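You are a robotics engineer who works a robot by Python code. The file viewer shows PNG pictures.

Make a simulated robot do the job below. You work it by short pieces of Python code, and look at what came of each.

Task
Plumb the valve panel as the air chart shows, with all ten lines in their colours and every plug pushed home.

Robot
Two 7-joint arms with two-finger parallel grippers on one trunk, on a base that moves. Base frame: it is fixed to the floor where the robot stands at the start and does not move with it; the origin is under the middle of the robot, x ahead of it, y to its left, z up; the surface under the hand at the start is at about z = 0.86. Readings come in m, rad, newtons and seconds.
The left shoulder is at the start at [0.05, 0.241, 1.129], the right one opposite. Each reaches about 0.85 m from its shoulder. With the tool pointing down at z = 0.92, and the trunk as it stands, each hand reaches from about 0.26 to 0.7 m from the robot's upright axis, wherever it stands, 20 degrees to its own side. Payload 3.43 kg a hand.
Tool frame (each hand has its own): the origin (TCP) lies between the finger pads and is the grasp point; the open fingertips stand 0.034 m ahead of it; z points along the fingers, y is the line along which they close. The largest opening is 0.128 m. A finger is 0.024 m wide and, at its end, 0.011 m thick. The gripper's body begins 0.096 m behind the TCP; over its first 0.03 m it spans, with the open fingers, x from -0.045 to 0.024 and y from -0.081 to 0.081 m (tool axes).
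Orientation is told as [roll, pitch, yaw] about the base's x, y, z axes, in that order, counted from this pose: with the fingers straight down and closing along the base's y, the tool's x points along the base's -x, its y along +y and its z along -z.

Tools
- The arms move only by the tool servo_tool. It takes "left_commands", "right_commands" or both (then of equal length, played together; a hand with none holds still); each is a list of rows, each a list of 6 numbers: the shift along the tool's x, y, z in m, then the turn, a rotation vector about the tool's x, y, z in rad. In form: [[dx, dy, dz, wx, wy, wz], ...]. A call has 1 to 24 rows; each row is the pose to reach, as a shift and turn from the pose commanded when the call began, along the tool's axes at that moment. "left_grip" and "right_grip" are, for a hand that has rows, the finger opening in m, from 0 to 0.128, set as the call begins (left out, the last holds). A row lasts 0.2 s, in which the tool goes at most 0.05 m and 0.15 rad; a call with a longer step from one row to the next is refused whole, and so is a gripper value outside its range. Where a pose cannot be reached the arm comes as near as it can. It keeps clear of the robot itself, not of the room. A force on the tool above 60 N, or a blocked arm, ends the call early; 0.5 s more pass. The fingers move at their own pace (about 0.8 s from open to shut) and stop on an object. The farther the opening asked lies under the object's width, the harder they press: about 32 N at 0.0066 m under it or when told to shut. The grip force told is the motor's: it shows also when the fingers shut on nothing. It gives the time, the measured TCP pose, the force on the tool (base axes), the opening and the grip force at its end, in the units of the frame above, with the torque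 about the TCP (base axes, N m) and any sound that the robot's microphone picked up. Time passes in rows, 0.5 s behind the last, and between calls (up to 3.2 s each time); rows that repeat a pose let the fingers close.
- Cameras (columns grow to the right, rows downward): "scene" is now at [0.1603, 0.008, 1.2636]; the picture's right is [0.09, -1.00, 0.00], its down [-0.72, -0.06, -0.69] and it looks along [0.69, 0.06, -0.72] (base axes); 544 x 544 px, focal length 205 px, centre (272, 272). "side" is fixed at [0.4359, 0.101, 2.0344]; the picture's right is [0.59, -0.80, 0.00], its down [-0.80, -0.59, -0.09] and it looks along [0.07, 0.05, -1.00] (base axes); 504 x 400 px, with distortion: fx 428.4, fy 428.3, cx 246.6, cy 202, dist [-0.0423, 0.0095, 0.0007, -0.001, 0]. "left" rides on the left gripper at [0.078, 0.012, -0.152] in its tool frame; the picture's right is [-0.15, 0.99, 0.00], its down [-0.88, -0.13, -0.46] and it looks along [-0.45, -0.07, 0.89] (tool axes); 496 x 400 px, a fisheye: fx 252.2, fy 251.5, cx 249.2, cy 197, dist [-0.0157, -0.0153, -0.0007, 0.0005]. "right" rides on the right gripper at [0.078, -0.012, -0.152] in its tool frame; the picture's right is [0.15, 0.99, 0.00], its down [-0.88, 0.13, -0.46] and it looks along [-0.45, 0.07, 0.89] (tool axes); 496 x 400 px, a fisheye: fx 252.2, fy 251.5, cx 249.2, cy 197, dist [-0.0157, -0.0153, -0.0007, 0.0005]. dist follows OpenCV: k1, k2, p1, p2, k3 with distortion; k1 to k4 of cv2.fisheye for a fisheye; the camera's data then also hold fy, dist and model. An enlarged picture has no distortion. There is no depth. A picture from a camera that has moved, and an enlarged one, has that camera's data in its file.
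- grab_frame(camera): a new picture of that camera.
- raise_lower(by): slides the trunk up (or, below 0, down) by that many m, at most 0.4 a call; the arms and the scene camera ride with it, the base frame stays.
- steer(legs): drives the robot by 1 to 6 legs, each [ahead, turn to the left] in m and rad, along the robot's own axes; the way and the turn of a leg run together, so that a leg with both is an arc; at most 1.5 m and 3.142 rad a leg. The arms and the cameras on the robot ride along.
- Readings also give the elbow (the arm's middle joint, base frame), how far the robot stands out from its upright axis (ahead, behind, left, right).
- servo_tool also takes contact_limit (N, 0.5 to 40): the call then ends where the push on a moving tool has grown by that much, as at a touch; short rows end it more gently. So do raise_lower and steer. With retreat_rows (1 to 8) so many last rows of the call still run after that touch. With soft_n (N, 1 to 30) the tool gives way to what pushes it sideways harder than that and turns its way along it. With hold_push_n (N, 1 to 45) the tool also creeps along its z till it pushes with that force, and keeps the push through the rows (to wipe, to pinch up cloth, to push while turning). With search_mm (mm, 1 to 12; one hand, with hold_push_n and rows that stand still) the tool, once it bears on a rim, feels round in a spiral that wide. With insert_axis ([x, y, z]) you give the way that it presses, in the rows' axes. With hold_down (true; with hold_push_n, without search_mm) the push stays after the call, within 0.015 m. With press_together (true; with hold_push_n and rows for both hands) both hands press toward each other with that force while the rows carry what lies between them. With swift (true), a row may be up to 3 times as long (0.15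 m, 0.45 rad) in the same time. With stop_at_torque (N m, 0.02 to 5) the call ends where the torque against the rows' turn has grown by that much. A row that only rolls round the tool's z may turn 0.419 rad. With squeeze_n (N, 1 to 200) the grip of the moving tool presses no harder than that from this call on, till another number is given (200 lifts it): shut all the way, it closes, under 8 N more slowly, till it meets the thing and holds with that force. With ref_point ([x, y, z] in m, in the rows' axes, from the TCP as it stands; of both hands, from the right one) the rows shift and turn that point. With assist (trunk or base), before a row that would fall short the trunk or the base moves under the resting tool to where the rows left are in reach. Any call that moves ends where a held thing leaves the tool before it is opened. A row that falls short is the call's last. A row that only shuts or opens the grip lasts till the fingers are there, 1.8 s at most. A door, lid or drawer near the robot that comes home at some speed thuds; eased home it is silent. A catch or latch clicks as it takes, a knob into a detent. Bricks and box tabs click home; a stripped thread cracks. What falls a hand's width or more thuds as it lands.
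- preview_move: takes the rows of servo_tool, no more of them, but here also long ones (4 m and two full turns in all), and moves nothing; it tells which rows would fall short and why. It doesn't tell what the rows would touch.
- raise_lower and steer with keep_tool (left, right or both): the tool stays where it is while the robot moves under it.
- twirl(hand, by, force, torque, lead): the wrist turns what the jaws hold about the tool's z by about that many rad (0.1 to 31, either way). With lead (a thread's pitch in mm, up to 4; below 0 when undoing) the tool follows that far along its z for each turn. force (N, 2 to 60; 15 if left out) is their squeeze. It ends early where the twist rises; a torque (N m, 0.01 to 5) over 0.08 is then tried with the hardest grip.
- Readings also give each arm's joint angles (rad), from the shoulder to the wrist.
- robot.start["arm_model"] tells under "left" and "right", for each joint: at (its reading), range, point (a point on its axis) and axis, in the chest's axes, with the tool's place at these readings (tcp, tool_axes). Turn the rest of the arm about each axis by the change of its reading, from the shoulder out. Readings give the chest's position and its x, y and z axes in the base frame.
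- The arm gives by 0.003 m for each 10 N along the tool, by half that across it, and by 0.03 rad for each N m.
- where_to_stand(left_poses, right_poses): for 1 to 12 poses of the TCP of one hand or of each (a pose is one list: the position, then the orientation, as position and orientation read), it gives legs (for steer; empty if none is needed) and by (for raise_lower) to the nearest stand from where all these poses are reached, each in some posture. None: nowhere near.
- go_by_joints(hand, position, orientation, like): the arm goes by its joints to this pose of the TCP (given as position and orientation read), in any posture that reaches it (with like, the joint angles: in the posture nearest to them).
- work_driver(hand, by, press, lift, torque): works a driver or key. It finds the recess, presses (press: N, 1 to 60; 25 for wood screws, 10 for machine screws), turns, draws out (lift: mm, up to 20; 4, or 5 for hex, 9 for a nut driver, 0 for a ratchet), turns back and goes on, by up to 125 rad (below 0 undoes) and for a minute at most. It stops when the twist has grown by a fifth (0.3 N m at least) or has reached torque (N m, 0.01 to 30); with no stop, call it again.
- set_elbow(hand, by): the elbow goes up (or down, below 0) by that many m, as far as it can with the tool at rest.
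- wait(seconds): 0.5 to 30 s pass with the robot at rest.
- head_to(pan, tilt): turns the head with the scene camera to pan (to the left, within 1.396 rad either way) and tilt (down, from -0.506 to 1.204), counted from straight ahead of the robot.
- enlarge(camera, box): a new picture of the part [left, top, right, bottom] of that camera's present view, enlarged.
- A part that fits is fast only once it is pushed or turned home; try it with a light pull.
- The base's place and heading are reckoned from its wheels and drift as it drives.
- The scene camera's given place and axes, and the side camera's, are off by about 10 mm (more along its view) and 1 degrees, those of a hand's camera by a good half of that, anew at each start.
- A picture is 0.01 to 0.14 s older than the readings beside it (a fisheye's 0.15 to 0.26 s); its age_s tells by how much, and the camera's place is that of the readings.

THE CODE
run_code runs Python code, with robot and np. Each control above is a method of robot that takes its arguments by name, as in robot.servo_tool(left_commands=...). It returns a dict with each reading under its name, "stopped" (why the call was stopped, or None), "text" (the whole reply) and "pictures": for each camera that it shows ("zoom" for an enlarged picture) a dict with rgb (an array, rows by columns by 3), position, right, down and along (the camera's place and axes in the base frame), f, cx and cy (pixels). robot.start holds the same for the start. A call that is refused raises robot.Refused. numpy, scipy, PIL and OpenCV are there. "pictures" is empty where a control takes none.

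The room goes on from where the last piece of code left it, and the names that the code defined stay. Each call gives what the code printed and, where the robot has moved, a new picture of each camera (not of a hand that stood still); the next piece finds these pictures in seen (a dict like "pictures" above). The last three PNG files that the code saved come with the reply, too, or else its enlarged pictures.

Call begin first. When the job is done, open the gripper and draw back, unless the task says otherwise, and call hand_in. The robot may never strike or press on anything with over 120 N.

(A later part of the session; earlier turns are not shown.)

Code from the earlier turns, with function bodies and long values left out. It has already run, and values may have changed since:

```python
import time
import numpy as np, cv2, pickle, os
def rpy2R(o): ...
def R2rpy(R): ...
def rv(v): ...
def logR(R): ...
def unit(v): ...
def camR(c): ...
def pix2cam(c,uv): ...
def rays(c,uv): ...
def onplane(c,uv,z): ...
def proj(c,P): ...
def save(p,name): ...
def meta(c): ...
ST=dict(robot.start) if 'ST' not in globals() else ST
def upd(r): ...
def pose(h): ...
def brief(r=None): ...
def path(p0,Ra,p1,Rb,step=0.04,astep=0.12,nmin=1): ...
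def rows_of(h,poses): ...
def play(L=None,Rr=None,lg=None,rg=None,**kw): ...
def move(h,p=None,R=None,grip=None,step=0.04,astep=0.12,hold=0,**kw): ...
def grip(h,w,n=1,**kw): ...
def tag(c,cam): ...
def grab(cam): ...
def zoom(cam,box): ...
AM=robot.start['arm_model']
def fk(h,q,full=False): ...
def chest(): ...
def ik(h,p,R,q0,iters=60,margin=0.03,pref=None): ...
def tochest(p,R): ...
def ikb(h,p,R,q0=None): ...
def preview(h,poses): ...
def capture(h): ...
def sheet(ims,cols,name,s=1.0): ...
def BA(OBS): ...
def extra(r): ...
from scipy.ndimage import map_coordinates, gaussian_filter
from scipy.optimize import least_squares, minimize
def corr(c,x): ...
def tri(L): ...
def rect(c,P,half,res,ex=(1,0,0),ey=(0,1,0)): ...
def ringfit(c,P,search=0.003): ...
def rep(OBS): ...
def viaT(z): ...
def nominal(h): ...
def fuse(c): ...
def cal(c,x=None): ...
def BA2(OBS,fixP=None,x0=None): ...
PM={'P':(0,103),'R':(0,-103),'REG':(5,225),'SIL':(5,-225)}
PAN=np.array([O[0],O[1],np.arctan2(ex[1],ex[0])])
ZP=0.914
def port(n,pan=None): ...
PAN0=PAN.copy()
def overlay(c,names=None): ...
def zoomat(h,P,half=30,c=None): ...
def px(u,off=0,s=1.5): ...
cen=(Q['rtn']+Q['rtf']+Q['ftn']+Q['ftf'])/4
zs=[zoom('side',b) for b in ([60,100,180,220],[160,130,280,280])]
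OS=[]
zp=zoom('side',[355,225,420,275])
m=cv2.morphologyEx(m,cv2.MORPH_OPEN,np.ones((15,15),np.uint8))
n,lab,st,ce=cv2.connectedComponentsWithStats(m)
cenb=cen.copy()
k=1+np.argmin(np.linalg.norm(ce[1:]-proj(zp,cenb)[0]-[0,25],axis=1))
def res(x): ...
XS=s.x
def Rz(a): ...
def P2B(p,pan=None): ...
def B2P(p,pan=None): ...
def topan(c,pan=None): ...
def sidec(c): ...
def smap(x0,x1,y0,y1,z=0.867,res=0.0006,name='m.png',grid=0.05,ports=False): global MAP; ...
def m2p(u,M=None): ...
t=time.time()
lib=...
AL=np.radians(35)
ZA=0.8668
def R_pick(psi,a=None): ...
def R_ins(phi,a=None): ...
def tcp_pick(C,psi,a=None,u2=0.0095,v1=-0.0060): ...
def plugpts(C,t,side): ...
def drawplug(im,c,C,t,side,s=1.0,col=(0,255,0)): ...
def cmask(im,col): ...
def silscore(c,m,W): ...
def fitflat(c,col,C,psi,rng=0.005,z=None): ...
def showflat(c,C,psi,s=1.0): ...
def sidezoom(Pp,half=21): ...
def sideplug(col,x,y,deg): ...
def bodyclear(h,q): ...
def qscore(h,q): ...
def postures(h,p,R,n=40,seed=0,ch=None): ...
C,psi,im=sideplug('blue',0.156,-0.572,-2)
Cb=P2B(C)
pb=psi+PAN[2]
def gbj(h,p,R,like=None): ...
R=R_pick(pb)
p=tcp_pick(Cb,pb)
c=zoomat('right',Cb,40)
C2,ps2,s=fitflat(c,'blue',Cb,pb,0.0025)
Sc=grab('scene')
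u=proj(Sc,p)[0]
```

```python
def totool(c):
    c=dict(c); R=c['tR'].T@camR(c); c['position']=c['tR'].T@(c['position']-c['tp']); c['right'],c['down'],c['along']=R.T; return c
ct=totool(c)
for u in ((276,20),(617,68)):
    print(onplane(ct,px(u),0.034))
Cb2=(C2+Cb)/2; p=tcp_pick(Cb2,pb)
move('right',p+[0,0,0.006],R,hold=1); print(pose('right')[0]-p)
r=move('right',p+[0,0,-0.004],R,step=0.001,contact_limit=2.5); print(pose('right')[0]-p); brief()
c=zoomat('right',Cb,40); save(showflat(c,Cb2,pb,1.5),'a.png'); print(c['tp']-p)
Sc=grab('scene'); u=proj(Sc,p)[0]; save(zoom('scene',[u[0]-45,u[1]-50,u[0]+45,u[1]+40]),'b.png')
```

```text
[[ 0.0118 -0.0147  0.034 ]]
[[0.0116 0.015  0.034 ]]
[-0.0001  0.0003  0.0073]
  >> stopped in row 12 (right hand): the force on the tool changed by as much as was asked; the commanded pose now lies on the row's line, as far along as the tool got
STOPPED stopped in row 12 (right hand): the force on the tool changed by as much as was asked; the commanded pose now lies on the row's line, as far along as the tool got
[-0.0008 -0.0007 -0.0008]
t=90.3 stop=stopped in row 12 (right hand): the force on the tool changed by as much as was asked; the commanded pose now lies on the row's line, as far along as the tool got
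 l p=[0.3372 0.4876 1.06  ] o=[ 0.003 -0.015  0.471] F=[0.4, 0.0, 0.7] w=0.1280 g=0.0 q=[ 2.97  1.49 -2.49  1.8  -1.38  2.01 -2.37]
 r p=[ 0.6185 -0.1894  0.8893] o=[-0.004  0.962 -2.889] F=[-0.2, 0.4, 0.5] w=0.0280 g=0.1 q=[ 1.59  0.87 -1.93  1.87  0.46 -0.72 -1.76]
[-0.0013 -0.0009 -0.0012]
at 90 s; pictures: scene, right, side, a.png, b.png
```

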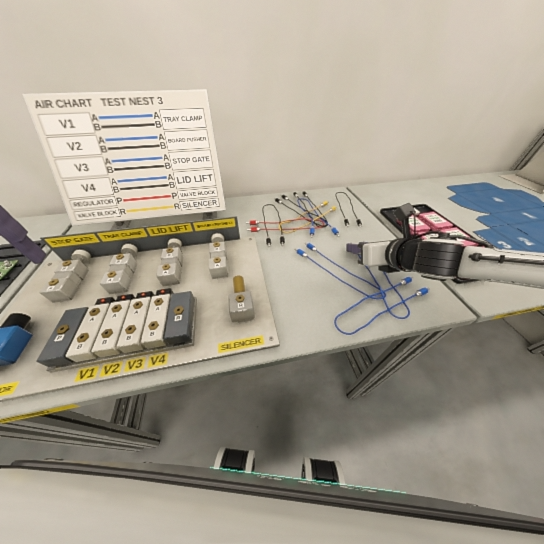

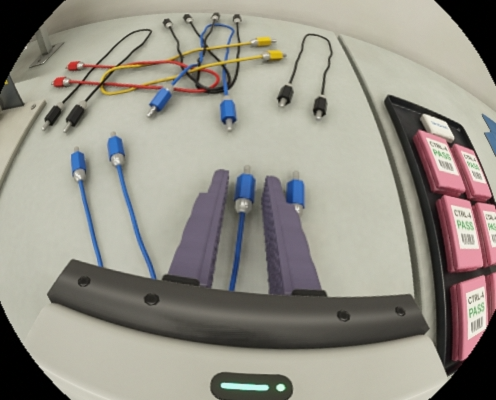

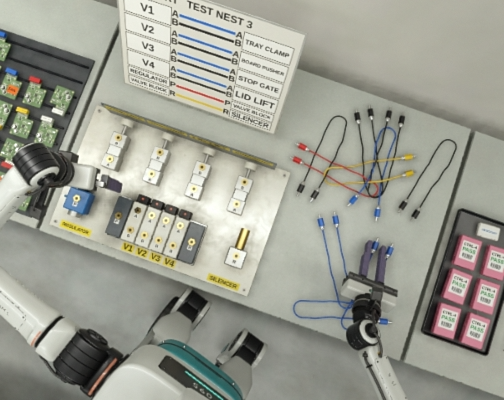

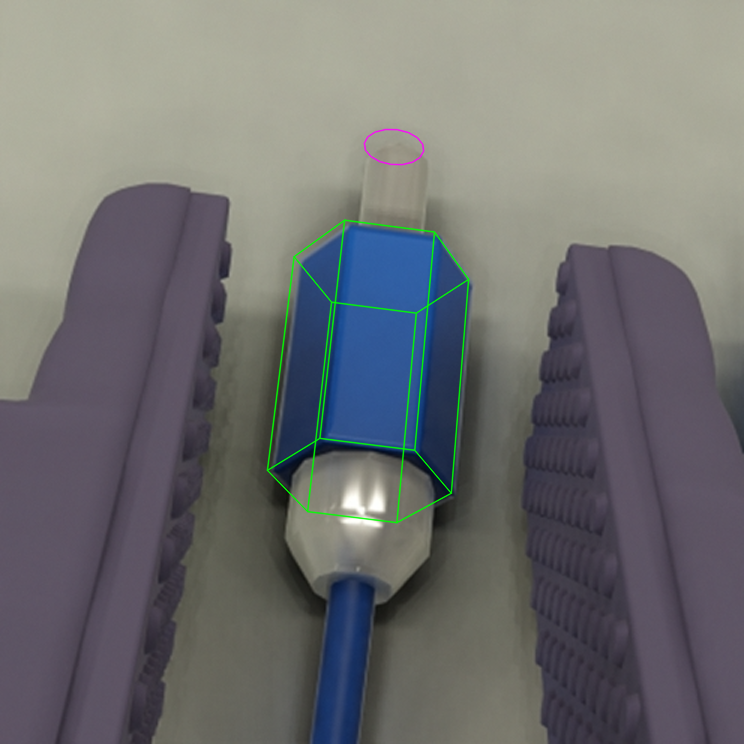

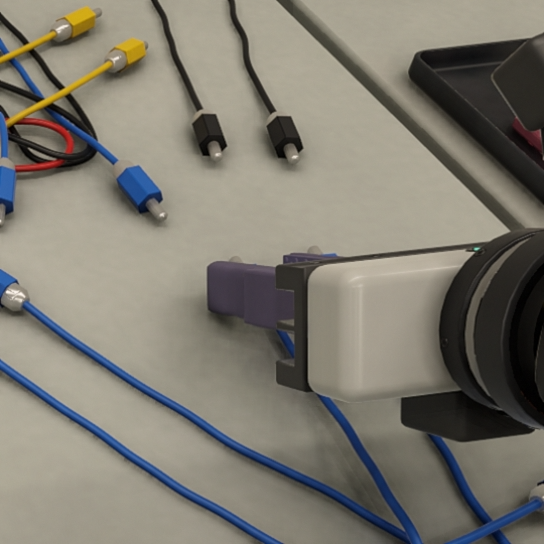

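```python
print(move.__defaults__)
p0,Rr=pose('right')
r=move('right',p0+[0.0012,0.001,0.0003],Rr)
r=grip('right',0.0,n=6); brief(); extra(r)
BOX={'right':[205,145,285,225],'left':[212,145,292,225]}
def held(h):
    return totool(cal(zoom(h,BOX[h])))
TT=np.array([np.sin(AL),0,np.cos(AL)])
def pc_nom(u2=0.0095,v1=-0.0068):
    R=R_pick(0); return R.T@(-tcp_pick(np.zeros(3),0,u2=u2,v1=v1))
pc=pc_nom(); print(pc)
def showheld(c,pc,t=None,roll=0,s=1.0):
    t=TT if t is None else t
    return drawplug(cv2.resize(c['rgb'],None,fx=s,fy=s,interpolation=cv2.INTER_CUBIC),c,pc,t,rv(t*roll)@np.array([0,1.,0]),s)
h1=held('right')
move('right',pose('right')[0]+[-0.03,-0.008,0.09],step=0.015,hold=2); brief()
h2=held('right')
sheet([showheld(h1,pc),showheld(h2,pc)],2,'a.png')
save(zoom('scene',[300,200,450,350]),'b.png')
```

```text
(None, None, None, 0.04, 0.12, 0)
t=92.4 stop=None
 l p=[0.3372 0.4876 1.06  ] o=[ 0.003 -0.015  0.471] F=[0.4, 0.2, 0.1] w=0.1280 g=0.0 q=[ 2.97  1.49 -2.49  1.8  -1.38  2.01 -2.37]
 r p=[ 0.6196 -0.1879  0.8888] o=[-0.006  0.962 -2.891] F=[0.0, -0.7, 0.1] w=0.0145 g=32.0 q=[ 1.59  0.87 -1.93  1.86  0.46 -0.72 -1.76]
[-0.004  -0.      0.0336]
t=94.3 stop=None
 l p=[0.3373 0.4876 1.06  ] o=[ 0.003 -0.015  0.471] F=[-0.2, 0.2, 0.2] w=0.1280 g=0.1 q=[ 2.97  1.48 -2.49  1.8  -1.38  2.01 -2.37]
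 r p=[ 0.5892 -0.1964  0.9796] o=[-0.004  0.962 -2.891] F=[0.0, 1.1, 0.1] w=0.0145 g=31.5 q=[ 1.82  0.98 -1.91  2.04  0.74 -0.83 -1.92]
at 94 s; pictures: scene, right, side, a.png, b.png
```

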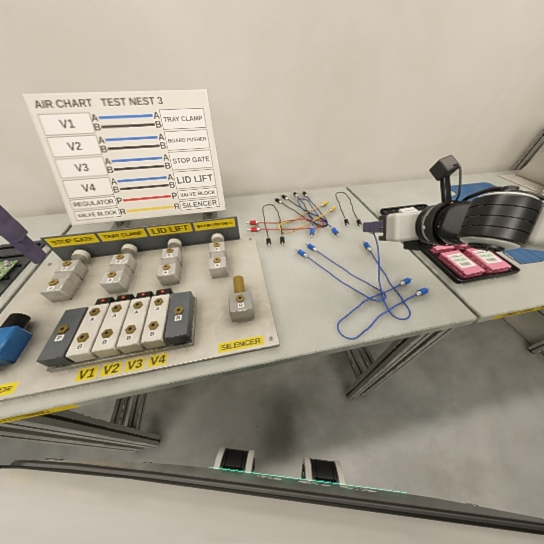

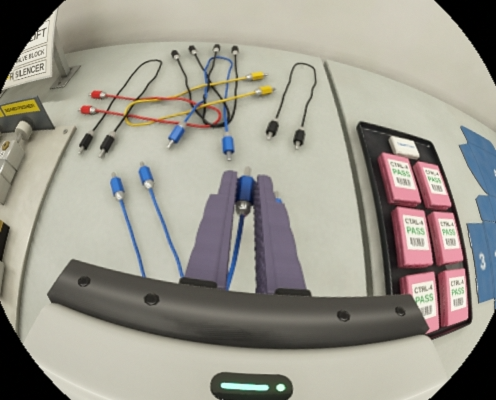

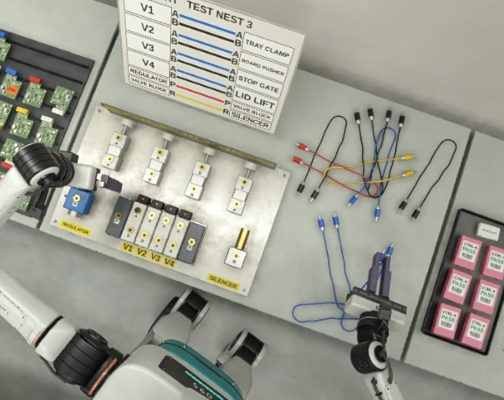

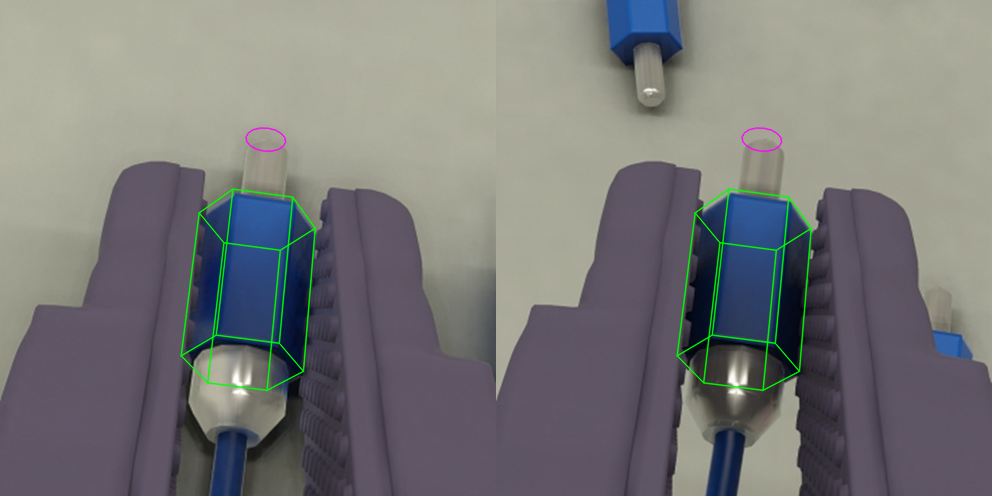

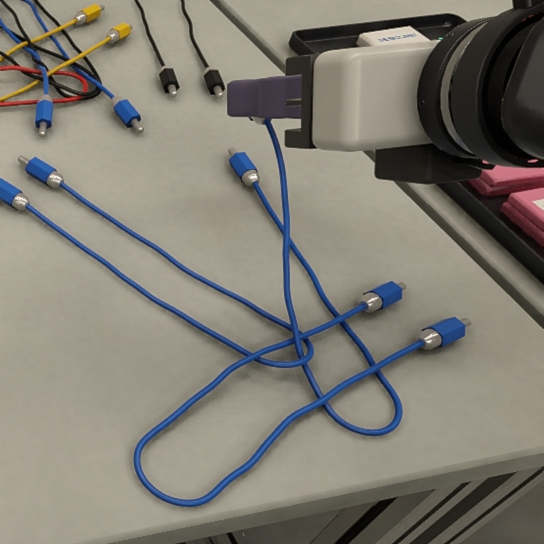

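```python
lib=r'''
def plugpos(h):
    p,R=pose(h); return p+R@PC[h]
def tcp_for(h,C,R): return np.asarray(C)-R@PC[h]
def ypath(h,way,step=0.03,astep=0.11,start=None):
    """way: list of (plug centre in base frame, pitch, yaw) ; pitch/yaw continuous"""
    C0,pi0,ya0=start if start is not None else (plugpos(h),)+pitchyaw(h); out=[]
    for C,pi,ya in way:
        C=np.asarray(C,float); n=int(max(1,np.ceil(np.linalg.norm(C-C0)/step),np.ceil(np.hypot(pi-pi0,ya-ya0)/astep)))
        for k in range(1,n+1):
            f=k/n; R=rpy2R([0,pi0+(pi-pi0)*f,ya0+(ya-ya0)*f]); out.append((tcp_for(h,C0+(C-C0)*f,R),R))
        C0,pi0,ya0=C,pi,ya
    return out
YAW={'left':0.0,'right':-2.89}
def pitchyaw(h):
    p,R=pose(h); y=R[:,1]; ya=np.arctan2(-y[0],y[1]); ya=ya+2*np.pi*np.round((YAW[h]-ya)/2/np.pi)
    z=Rz(-ya)@R[:,2]; return np.arctan2(-z[0],-z[2]),ya
def ymove(h,way,step=0.03,astep=0.11,hold=0,grip=None,check=True,**kw):
    P=ypath(h,way,step,astep)
    if check:
        t=previewP(h,P)
        if t: print('PREVIEW',t); return None
    P=P+[P[-1]]*hold
    r=play(P,None,lg=grip,**kw) if h=='left' else play(None,P,rg=grip,**kw)
    y0=pitchyaw(h)[1]
    if np.linalg.norm(logR(pose(h)[1].T@P[-1][1]))<0.5: YAW[h]=way[-1][2]
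    e=np.linalg.norm(pose(h)[0]-P[-1][0])
    if e>0.005: print('  off by %.4f'%e)
    return r
def previewP(h,P):
    if len(P)>24: P=[P[int(round(i))] for i in np.linspace(0,len(P)-1,25)[1:]]
    t=preview(h,P); return None if t.startswith('every row') else t
def scz(Pb,half=60,name=None):
    Sc=grab('scene'); u=np.clip(proj(Sc,Pb)[0],half,544-half); z=zoom('scene',[u[0]-half,u[1]-half,u[0]+half,u[1]+half])
    if name: save(z,name)
    return z
'''
open('lib7.py','w').write(lib); exec(lib)
PC={'right':np.array([-0.0043,0,0.0332]),'left':pc_nom()}
print(pitchyaw('right'))
ims=[]
for z,pi in ((1.05,1.1),(1.14,1.25),(1.22,1.4)):
    r=ymove('right',[(P2B([0.12,-0.55,z]),pi,-2.89)],step=0.012,hold=1)
    ims.append(zoom('scene',[290,190,460,360])['rgb'])
sheet(ims,3,'a.png'); brief()
```

```text
(np.float64(0.9620049805086592), np.float64(-2.8877186463999993))
t=100.4 stop=None
 l p=[0.3372 0.4877 1.06  ] o=[ 0.004 -0.014  0.472] F=[-0.7, 0.0, 0.1] w=0.1280 g=0.0 q=[ 2.97  1.49 -2.49  1.8  -1.38  2.01 -2.37]
 r p=[ 0.5703 -0.1802  1.231 ] o=[-0.011  1.407 -2.904] F=[0.8, -0.5, -0.8] w=0.0145 g=32.0 q=[ 2.11  1.03 -1.68  2.14  0.75 -0.93 -1.88]
at 100 s; pictures: scene, right, side, a.png
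```

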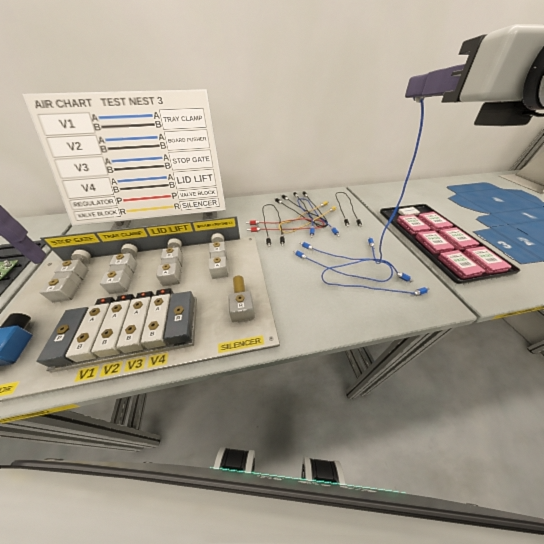

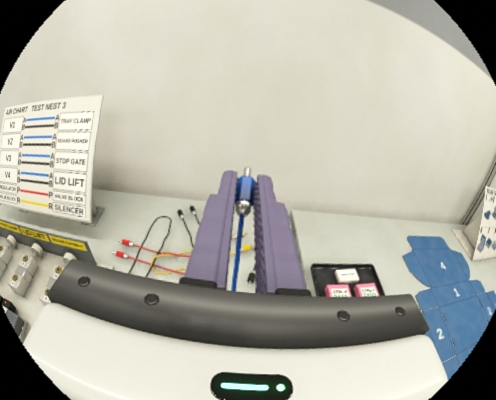

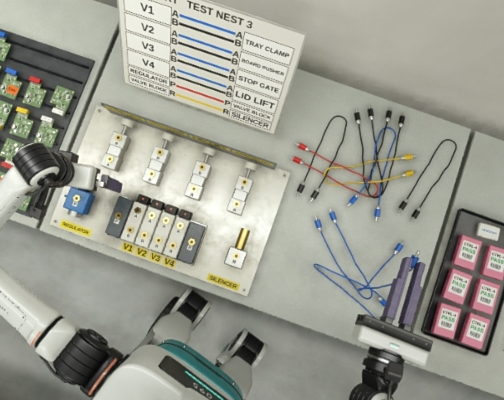

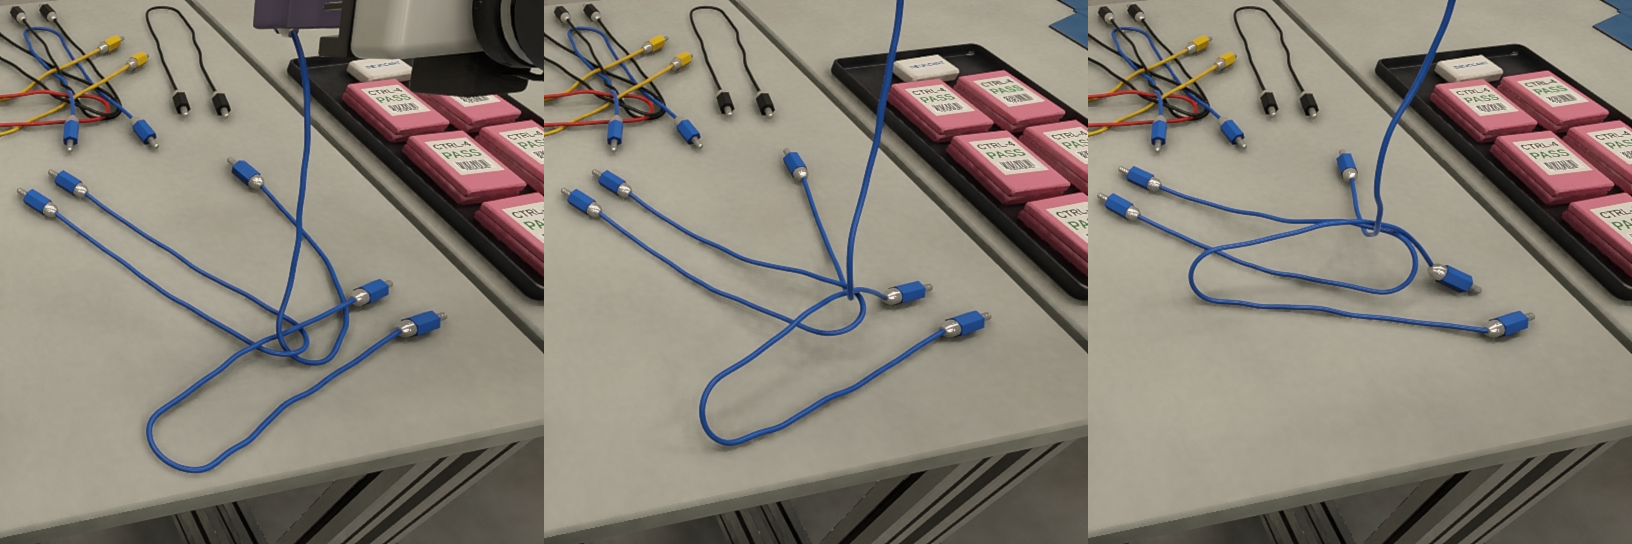

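```python
ims=[zoom('scene',[335,215,425,305])['rgb']]
for x,y,z,pi in ((0.07,-0.52,1.26,1.45),(0.05,-0.50,1.31,1.55)):
    r=ymove('right',[(P2B([x,y,z]),pi,-2.89)],step=0.012,hold=1)
    ims.append(zoom('scene',[290,190,460,360])['rgb'])
sheet(ims,3,'a.png'); brief()
```

```text
t=104.0 stop=None
 l p=[0.3372 0.4877 1.06  ] o=[ 0.004 -0.014  0.472] F=[-0.5, -0.2, 0.2] w=0.1280 g=0.0 q=[ 2.97  1.48 -2.48  1.8  -1.38  2.01 -2.37]
 r p=[ 0.4889 -0.1507  1.3153] o=[-0.006  1.551 -2.896] F=[0.0, 0.3, 0.1] w=0.0145 g=31.8 q=[ 2.31  1.   -1.56  2.29  0.84 -1.13 -1.8 ]
at 104 s; pictures: scene, right, side, a.png
```

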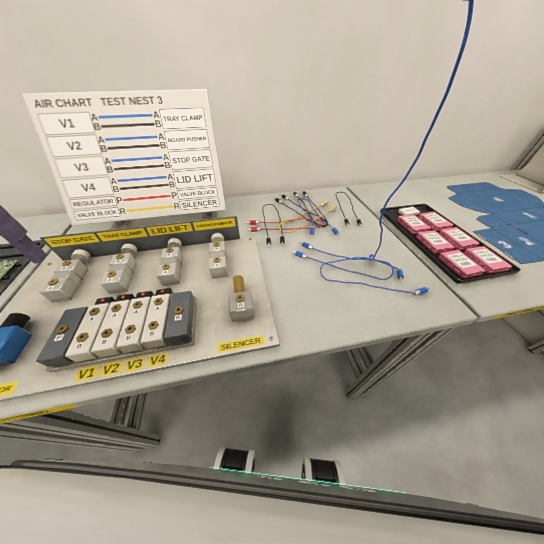

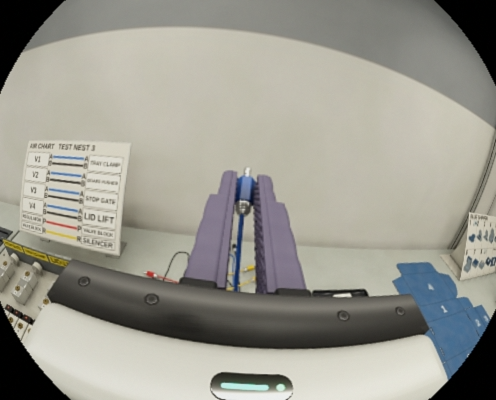

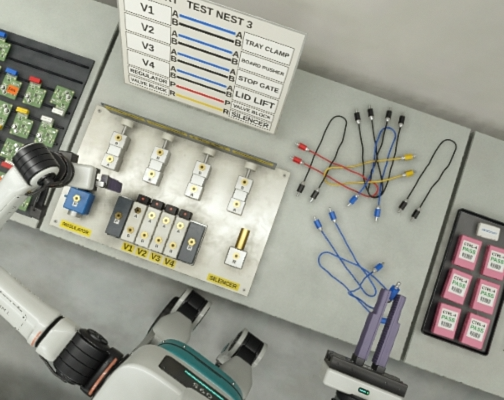

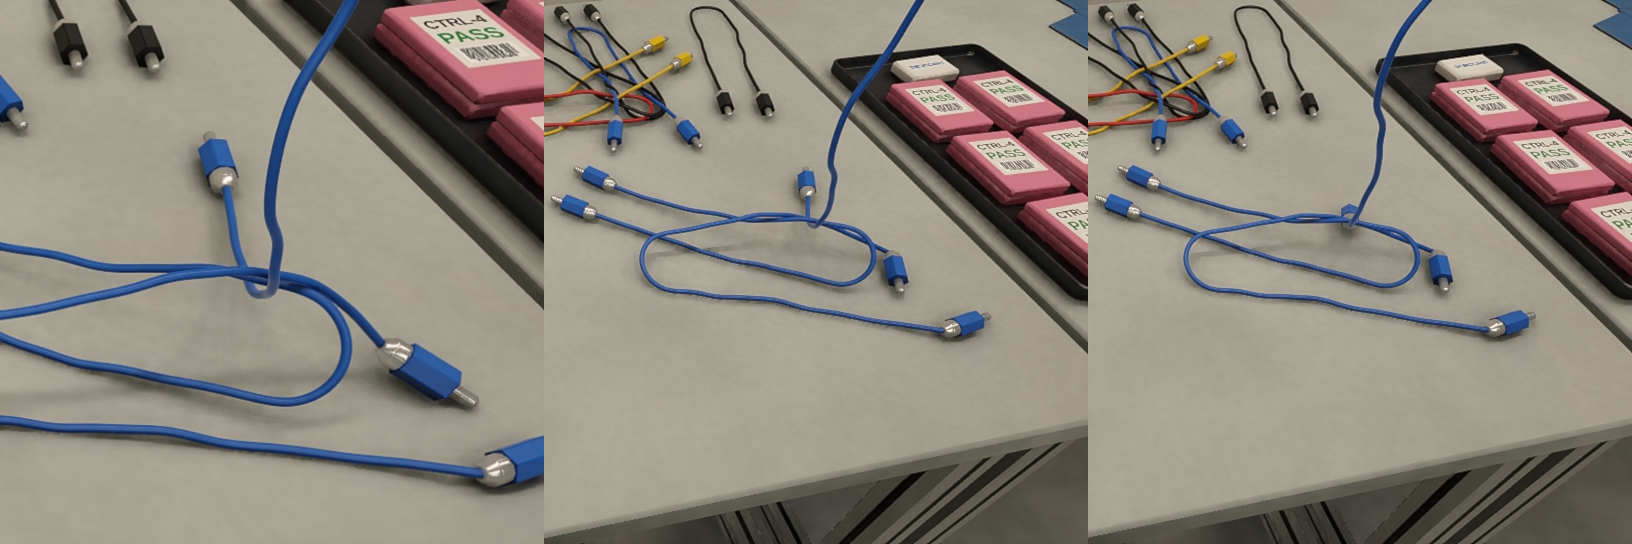

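```python
ims=[]
for x,y,z,pi in ((0.04,-0.49,1.36,1.7),(0.03,-0.48,1.42,1.85)):
    r=ymove('right',[(P2B([x,y,z]),pi,-2.89)],step=0.01,hold=1)
    ims.append(zoom('scene',[290,160,460,330])['rgb'])
sheet(ims,2,'a.png'); brief()
```

```text
t=108.8 stop=None
 l p=[0.3373 0.4876 1.0599] o=[ 0.004 -0.014  0.472] F=[0.8, -0.6, -0.2] w=0.1280 g=0.1 q=[ 2.97  1.49 -2.49  1.8  -1.38  2.01 -2.37]
 r p=[ 0.4638 -0.1383  1.4154] o=[3.126 1.289 0.24 ] F=[1.0, -0.4, 0.1] w=0.0145 g=31.8 q=[ 2.35  0.94 -1.49  2.26  0.61 -1.14 -1.7 ]
at 109 s; pictures: scene, right, side, a.png
```

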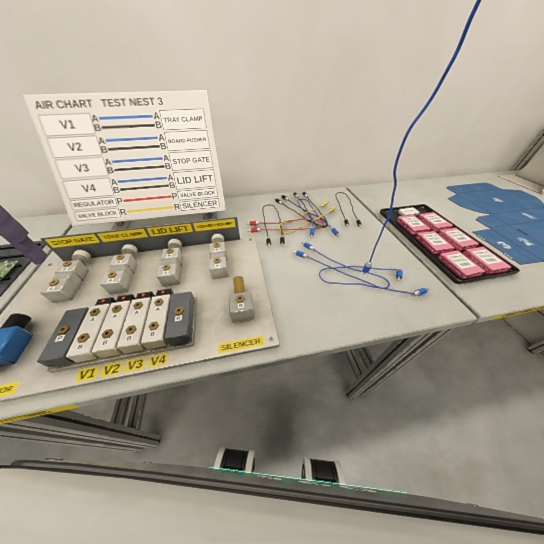

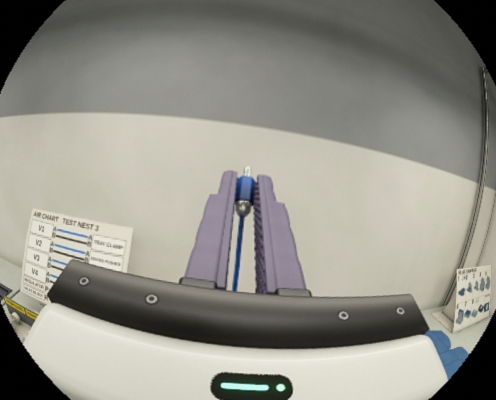

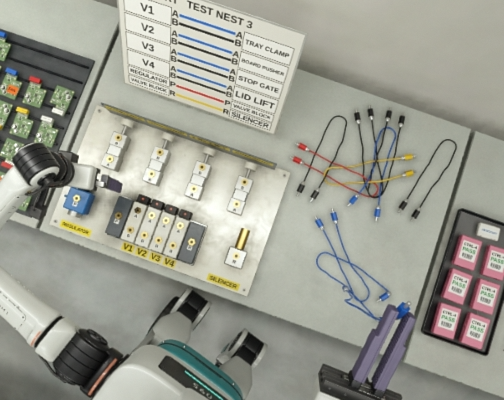

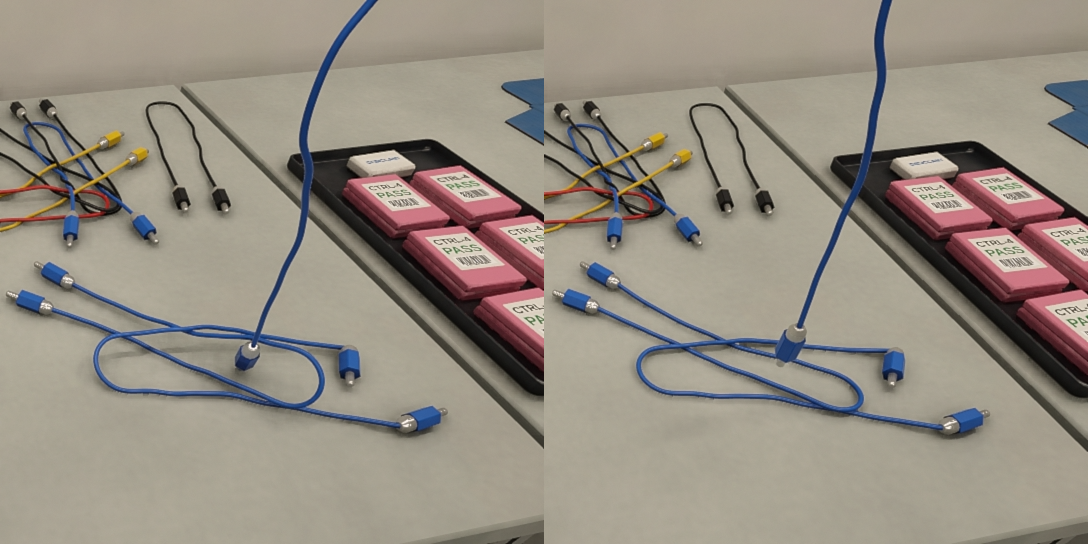

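```python
zs=[zoom('scene',b) for b in ([40,240,170,370],[140,230,270,360])]
zp=zoom('scene',[290,200,440,350])
ims=[overlay(z) for z in zs]
sheet(ims+[zp['rgb']],3,'a.png')
for k in ('position','right','down','along'): print(zs[0][k],zs[1][k],robot.start['pictures']['scene'][k])
smap(-0.12,0.33,-0.74,-0.28,name='b.png')
```

```text
[0.1603 0.008  1.2632] [0.1603 0.008  1.2632] [0.1603 0.008  1.2636]
[ 0.0885 -0.9961  0.    ] [ 0.0885 -0.9961  0.    ] [ 0.0885 -0.9961  0.    ]
[-0.7209 -0.064  -0.6901] [-0.7209 -0.064  -0.6901] [-0.7209 -0.064  -0.6901]
[ 0.6874  0.061  -0.7237] [ 0.6874  0.061  -0.7237] [ 0.6874  0.061  -0.7237]
at 113 s; pictures: a.png, b.png
```

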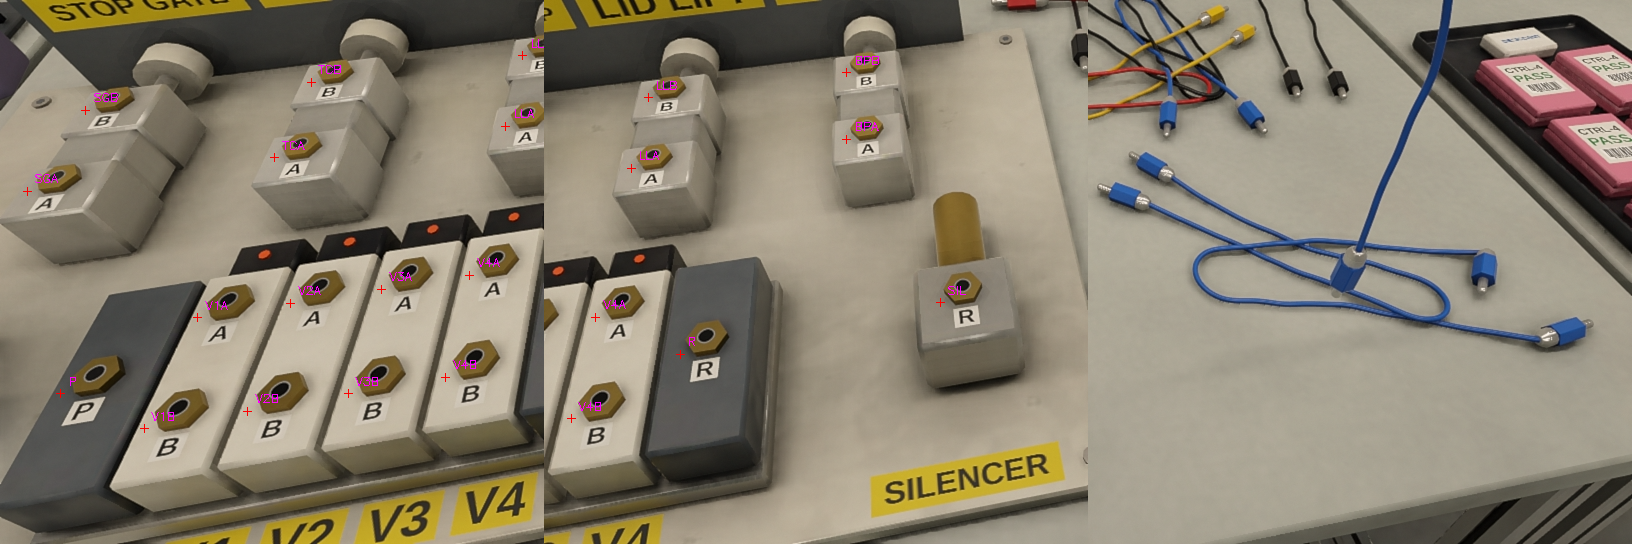

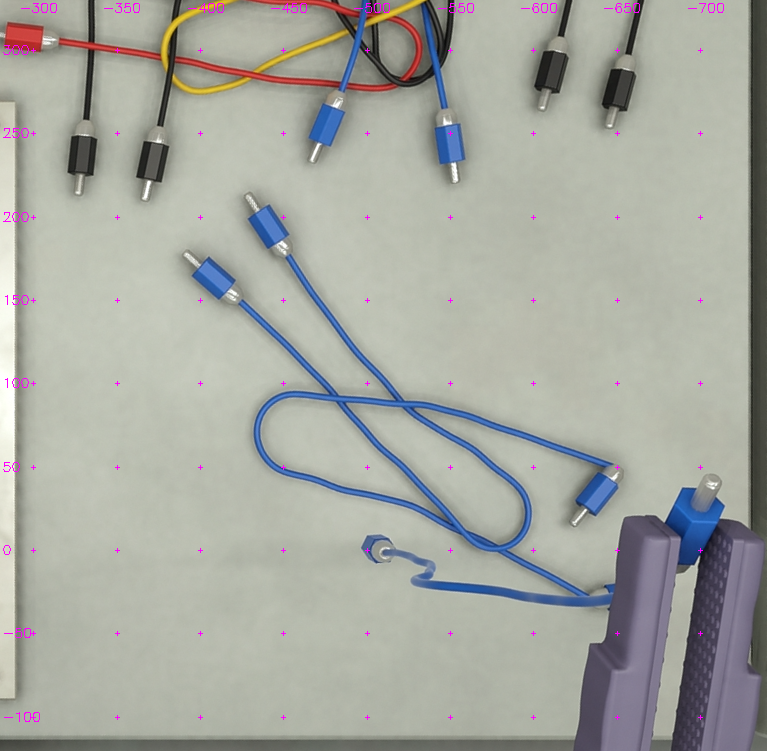

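```python
man=[dict(P=(95,373),V1A=(229,299),V1B=(180,408),V2A=(320,286),V2B=(281,390),V3A=(409,272),V3B=(379,373),V4A=(496,259),V4B=(475,357),SGA=(58,177),SGB=(113,97),TCA=(301,143),TCB=(336,70)),
dict(V4A=(621,301),V4B=(601,400),R=(706,336),SIL=(962,287),LLA=(654,155),LLB=(668,87),BPA=(867,126),BPB=(866,61))]
OS=[]
for z,d in zip(zs,man):
    for n,u in d.items():
        u=np.array(u,float)%544; Qq,uv,s=ringfit(z,onplane(z,u,ZP)[0],0.001); OS.append((z,port(n),uv))
def res(x): return np.r_[np.concatenate([(proj(corr(z,x),W)[0]-u)/0.4 for z,W,u in OS]),x/[.01,.01,.015,.017,.017,.017]]
s=least_squares(res,np.zeros(6),x_scale=1e-3,loss='soft_l1'); XH=s.x; print(XH,(s.fun[:-6]*0.4).std())
def headc(c): return corr(c,XH)
c=headc(zp); im=c['rgb'].copy()
for col,x,y,d in (('blue',0.165,-0.408,45),('blue',0.194,-0.440,32),('blue',0.246,-0.550,-175),('black',0.287,-0.611,170),('blue',0.034,-0.637,140)):
    C,psi,_=sideplug(col,x,y,d); C2,ps2,sc=fitflat(c,col,P2B(C),psi+PAN[2],0.0025); print('   head diff',(B2P(C2)-C)*1000,sc)
    t=np.array([np.cos(psi+PAN[2]),np.sin(psi+PAN[2]),0]); drawplug(im,c,P2B(C),t,np.array([-t[1],t[0],0]))
save(im,'a.png')
def p2b_cam(c):
    c=dict(c); R=Rz(PAN[2])@camR(c); c['position']=P2B(c['position']); c['right'],c['down'],c['along']=R.T; return c
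Sd=p2b_cam(sidec(robot.start['pictures']['side']))
H=tri([(c,(1347-1088,272)),(Sd,proj(Sd,P2B([0.001,-0.505,0.867]))[0])]); print(H,B2P(H))
```

```text
[-0.0093  0.007  -0.0034 -0.0029 -0.0023  0.0014] 0.04502130787269546
plug [ 0.1633 -0.4081  0.8668] 48.7 score 0.85
   head diff [ 0.1899 -0.236   0.    ] 0.43410078614357317
plug [ 0.1943 -0.4409  0.8668] 33.4 score 0.84
   head diff [-0.127  -0.2146  0.    ] 0.40966050318775005
plug [ 0.2439 -0.5496  0.8668] -171.3 score 0.72
   head diff [ 2.0213 -0.9674  0.    ] 0.4886198859325157
plug [ 0.2869 -0.6105  0.8668] 165.1 score 0.67
   head diff [-0.7932  0.6786  0.    ] 0.47733901818084085
plug [ 0.034  -0.6379  0.8668] 141.3 score 0.75
   head diff [-0.6942  0.2493  0.    ] 0.4373054384417546
[ 0.473  -0.1498  0.9293] [ 0.0028 -0.4919  0.9293]
at 113 s; pictures: a.png
```

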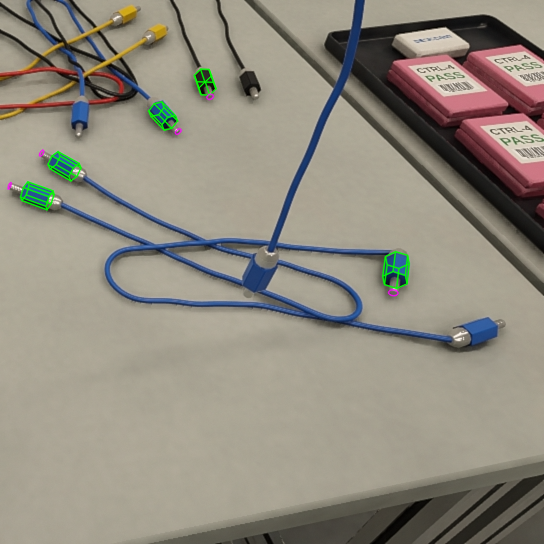

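```python
AM_=np.radians(30); TM=np.array([np.sin(AM_),0,np.cos(AM_)]); PM_=np.array([0.004,0,0.034])-0.0045*TM
for phi in (-30,-60,-90):
    R=R_ins(np.radians(phi),AM_); p=H-R@PM_
    for s,q in postures('left',p,R)[:4]: print(phi,round(s,2),q.round(2),fk('left',q,True)[3][3]+chest()[0],round(bodyclear('left',q),3))
R=R_ins(np.radians(-70),AM_); p=np.array([0.42,0.2,1.05])
for s,q in postures('left',p,R)[:4]: print(round(s,2),q.round(2))
```

```text
-30 -0.05 [ 1.65 -0.01 -1.54  1.62 -1.97  1.37 -1.98] [0.3595 0.2166 1.1525] 0.152
-30 -0.05 [ 1.64 -0.02 -1.53  1.62 -1.98  1.38 -1.99] [0.3597 0.2165 1.1496] 0.152
-30 -0.05 [ 1.75 -0.02 -1.64  1.62 -1.88  1.27 -1.95] [0.3558 0.2159 1.1814] 0.152
-30 -0.05 [ 1.6  -0.02 -1.5   1.62  1.14 -1.41  1.14] [0.3602 0.216  1.1402] 0.152
-60 -0.01 [ 1.6   0.13 -1.5   1.61  1.37 -1.17  0.47] [0.3607 0.2604 1.1375] 0.182
-60 -0.01 [ 1.77  0.12 -1.7   1.61  1.53 -0.99  0.5 ] [0.3551 0.2591 1.188 ] 0.178
-60 -0.01 [ 1.56  0.12 -1.46  1.61  1.34 -1.21  0.46] [0.3609 0.2595 1.1278] 0.182
-60 -0.02 [ 1.85  0.11 -1.78  1.61  1.6  -0.92  0.5 ] [0.3504 0.2556 1.209 ] 0.174
-90 -0.01 [ 1.69  0.12 -1.63  1.38  1.88 -1.06 -0.37] [0.3588 0.26   1.1642] 0.201
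-90 -0.01 [ 1.58  0.12 -1.48  1.38  1.74 -1.16 -0.34] [0.3608 0.2596 1.134 ] 0.202
-90 -0.01 [ 1.55  0.12 -1.44  1.38  1.7  -1.19 -0.34] [0.3609 0.2587 1.1256] 0.202
-90 -0.02 [ 1.52  0.11 -1.39  1.38  1.65 -1.23 -0.34] [0.3608 0.2571 1.1151] 0.201
-0.01 [ 1.8   1.18 -1.41  2.02  1.99 -1.37 -0.33]
-0.01 [ 1.89  1.18 -1.51  2.02  2.01 -1.34 -0.34]
-0.02 [ 1.68  1.17 -1.27  2.02  1.96 -1.41 -0.31]
-0.02 [ 1.63  1.16 -1.21  2.02  1.94 -1.43 -0.3 ]
at 113 s; pictures: none, as the robot has not moved
```

```python
Hc=headc(robot.start['pictures']['scene'])
for n,a,b in (('top right',(207,90),(308,35)),('bot right',(225,211),(274,133)),('bot left',(72,225),(125,81))):
    X=tri([(Hc,a),(Sd,b)]); print(n,B2P(X),proj(Hc,X),proj(Sd,X))
q0=np.array(ST['left_joint angles']); q1=np.array([1.8,1.18,-1.41,2.02,1.99,-1.37,-0.33])
for f in np.linspace(0,1,7):
    p,R=fk('left',q0+(q1-q0)*f); print(B2P(p+chest()[0]+R[:,2]*0.034))
```

```text
top right [ 0.4887 -0.216   1.199 ] [[207.2016  89.9976]] [[307.7574  34.9242]]
bot right [ 0.3433 -0.2107  0.9256] [[224.963 211.004]] [[274.0415 133.0129]]
bot left [0.3419 0.2143 0.9327] [[ 73.0641 224.8239]] [[124.1239  81.1195]]
[0.0556 0.1588 1.0262]
[ 0.0679 -0.0482  1.096 ]
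[ 0.0691 -0.1699  1.2572]
[ 0.1414 -0.178   1.3748]
[ 0.242  -0.1548  1.3281]
[ 0.2287 -0.1624  1.153 ]
[ 0.0518 -0.1574  1.0201]
at 113 s; pictures: none, as the robot has not moved
```

```python
R=R_ins(np.radians(-70),AM_); p=np.array([0.42,0.25,1.10])
try:
    gbj('left',p,R,[1.8,1.18,-1.41,2.02,1.99,-1.37,-0.33])
except robot.Refused as e: print('refused',e)
brief()
```

```text
t=118.4 stop=None
 l p=[0.4208 0.2492 1.1004] o=[-0.003 -0.525 -1.221] F=[-0.9, 0.7, -0.3] w=0.1280 g=0.0 q=[ 1.87  1.22 -1.33  1.87  2.09 -1.56 -0.44]
 r p=[ 0.4639 -0.1382  1.4153] o=[3.124 1.289 0.238] F=[0.2, -0.2, -0.2] w=0.0145 g=31.7 q=[ 2.35  0.94 -1.49  2.25  0.62 -1.13 -1.7 ]
at 118 s; pictures: scene, left, side
```

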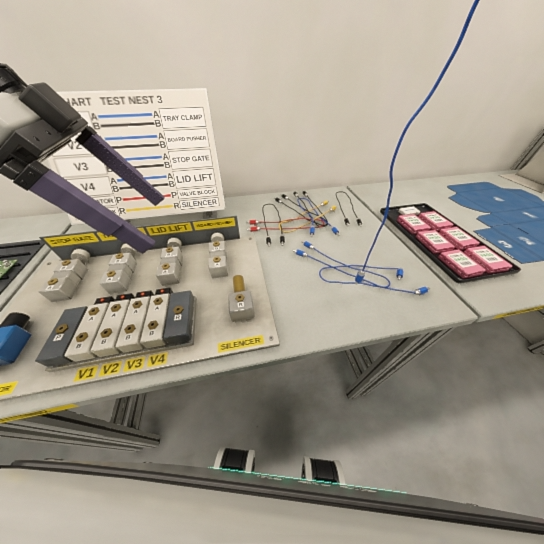

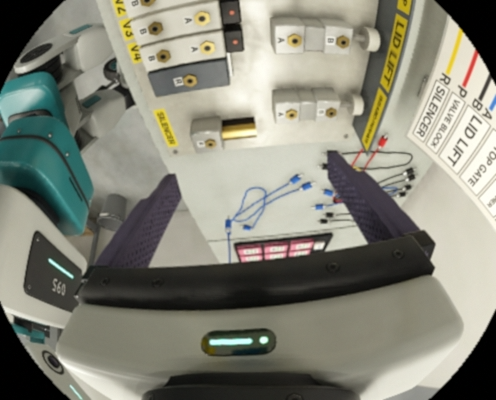

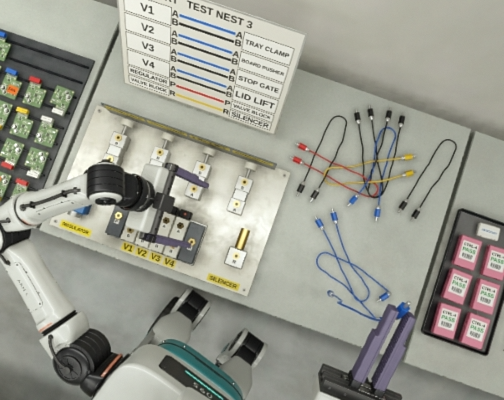

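```python
def blob(c,col,u0,k=9):
    m=(cmask(c['rgb'],col)>0.5).astype(np.uint8); m=cv2.morphologyEx(m,cv2.MORPH_OPEN,cv2.getStructuringElement(cv2.MORPH_ELLIPSE,(k,k)))
    n,lab,st,ce=cv2.connectedComponentsWithStats(m)
    if n<2: return None
    return ce[1+np.argmin(np.linalg.norm(ce[1:]-u0,axis=1))]
ims=[]
t=time.time()
for k in range(6):
    upd(robot.wait(seconds=0.5))
    a=headc(zoom('scene',[320,230,410,320])); b=p2b_cam(sidezoom(B2P(H)))
    X=tri([(a,blob(a,'blue',proj(a,H)[0],15)),(b,blob(b,'blue',proj(b,H)[0],15))]); print(ST['time_s'],X)
    ims.append(a['rgb'])
print(time.time()-t)
sheet(ims,6,'a.png',0.5)
```

```text
118.9 [ 0.4636 -0.1623  0.9222]
119.4 [ 0.4637 -0.1623  0.9221]
119.9 [ 0.4635 -0.1621  0.9223]
120.4 [ 0.4637 -0.1623  0.9221]
121.0 [ 0.4636 -0.1622  0.9222]
121.5 [ 0.4636 -0.1623  0.9222]
17.411861419677734
at 121 s; pictures: scene, side, a.png
```

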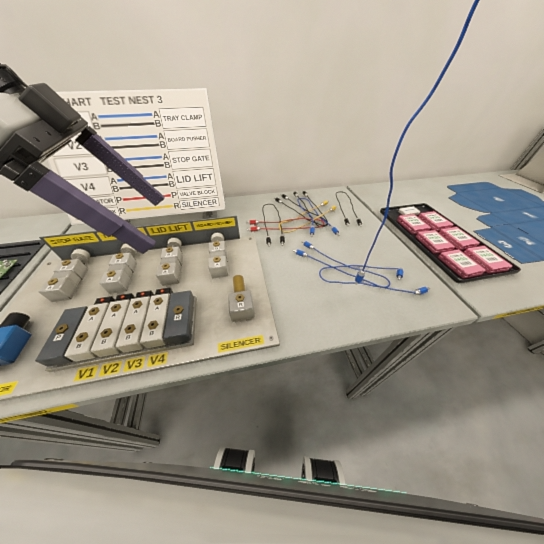

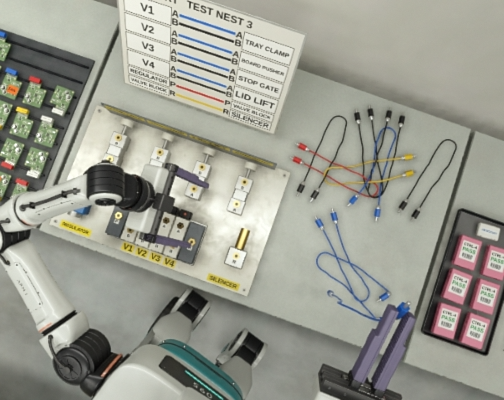

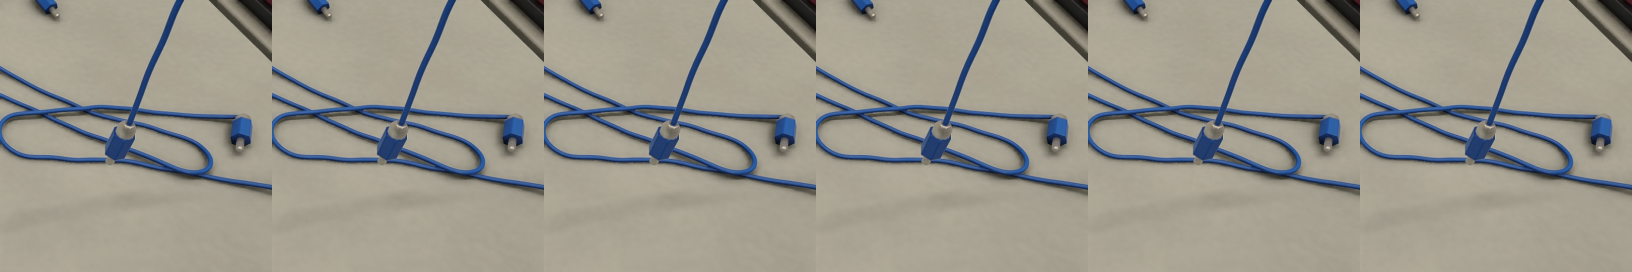

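```python
H=X.copy()
lib=r'''
def fit3d(cams,col,C,t,side,rng=0.003,rolls=(0,0.26,0.52,0.79),fixroll=False):
    ms=[cmask(c['rgb'],col) for c in cams]
    mb=[gaussian_filter(m,0.0008*c['f']/np.linalg.norm(C-c['position'])) for m,c in zip(ms,cams)]
    t=unit(t); s0=unit(side-t*(side@t)); n0=np.cross(t,s0)
    def par(x):
        R=rv(x[3]*s0+x[4]*n0); t1=R@t; return C+x[:3],t1,rv(t1*x[5])@R@s0
    def f(x,M): 
        W=plugpts(*par(x)); return -np.mean([silscore(c,m,W) for c,m in zip(cams,M)])
    best=None
    g=np.arange(-rng,rng+1e-6,0.0015)
    x00=min((np.array([a,b,d,0,0,0]) for a in g for b in g for d in g),key=lambda x:f(x,mb))
    for r0 in rolls:
        x0=x00.copy(); x0[5]=r0
        for M,k in ((mb,1),(ms,0.5)):
            s=minimize(f,x0,args=(M,),method='Nelder-Mead',options=dict(initial_simplex=x0+np.r_[np.zeros((1,6)),k*np.diag([.001,.001,.001,.1,.1,.15])],xatol=2e-3,fatol=5e-4,maxfev=400)); x0=s.x
        if best is None or s.fun<best.fun: best=s
    return par(best.x)+(-best.fun,)
def crop(im,u,h):
    im=cv2.copyMakeBorder(im,h,h,h,h,cv2.BORDER_CONSTANT); x,y=int(u[0]),int(u[1]); return im[y:y+2*h,x:x+2*h]
def show3d(cams,C,t,side,size=400,half=0.035):
    o=[]
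    for c in cams:
        s=size/2/(half*c['f']/np.linalg.norm(C-c['position']))
        im=drawplug(cv2.resize(c['rgb'],None,fx=s,fy=s,interpolation=cv2.INTER_CUBIC),c,C,t,side,s)
        u=np.clip(proj(c,C)[0]*s,0,[im.shape[1]-1,im.shape[0]-1]); o.append(crop(im,u,size//2))
    return o
def headzoom(P,half=42):
    Sc=headc(grab('scene')); u=np.clip(proj(Sc,P)[0],half,544-half); return headc(zoom('scene',[u[0]-half,u[1]-half,u[0]+half,u[1]+half]))
'''
open('lib8.py','w').write(lib); exec(lib)
PC['left']=PM_.copy(); YAW['left']=-1.22
phi=np.radians(-70); d=np.array([np.cos(phi),np.sin(phi),0])
r=ymove('left',[([0.43,0.0,1.02],-AM_,phi),(H-0.06*d,-AM_,phi)],grip=0.05,hold=2); brief()
cams=[zoomat('left',H,40),headzoom(H)]
t0=time.time(); C,t,sd,sc=fit3d(cams,'blue',H,[0,0,-1],np.array([1.,0,0])); print(C,t,sd,sc,time.time()-t0)
sheet(show3d(cams,C,t,sd),2,'a.png')
```

```text
t=124.8 stop=None
 l p=[ 0.4388 -0.0928  0.9482] o=[-0.002 -0.519 -1.221] F=[-0.5, -0.4, 0.4] w=0.0503 g=0.0 q=[ 1.66  0.3  -1.58  1.78  1.51 -1.07  0.29]
 r p=[ 0.4637 -0.1379  1.4155] o=[3.125 1.289 0.236] F=[-0.5, 0.1, -0.7] w=0.0145 g=32.0 q=[ 2.35  0.94 -1.49  2.25  0.62 -1.13 -1.7 ]
[ 0.4723 -0.1631  0.9152] [-0.0608  0.3378 -0.9392] [ 0.9981  0.0163 -0.0588] 0.3764898416742713 3.1666009426116943
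at 125 s; pictures: scene, left, side, a.png
```

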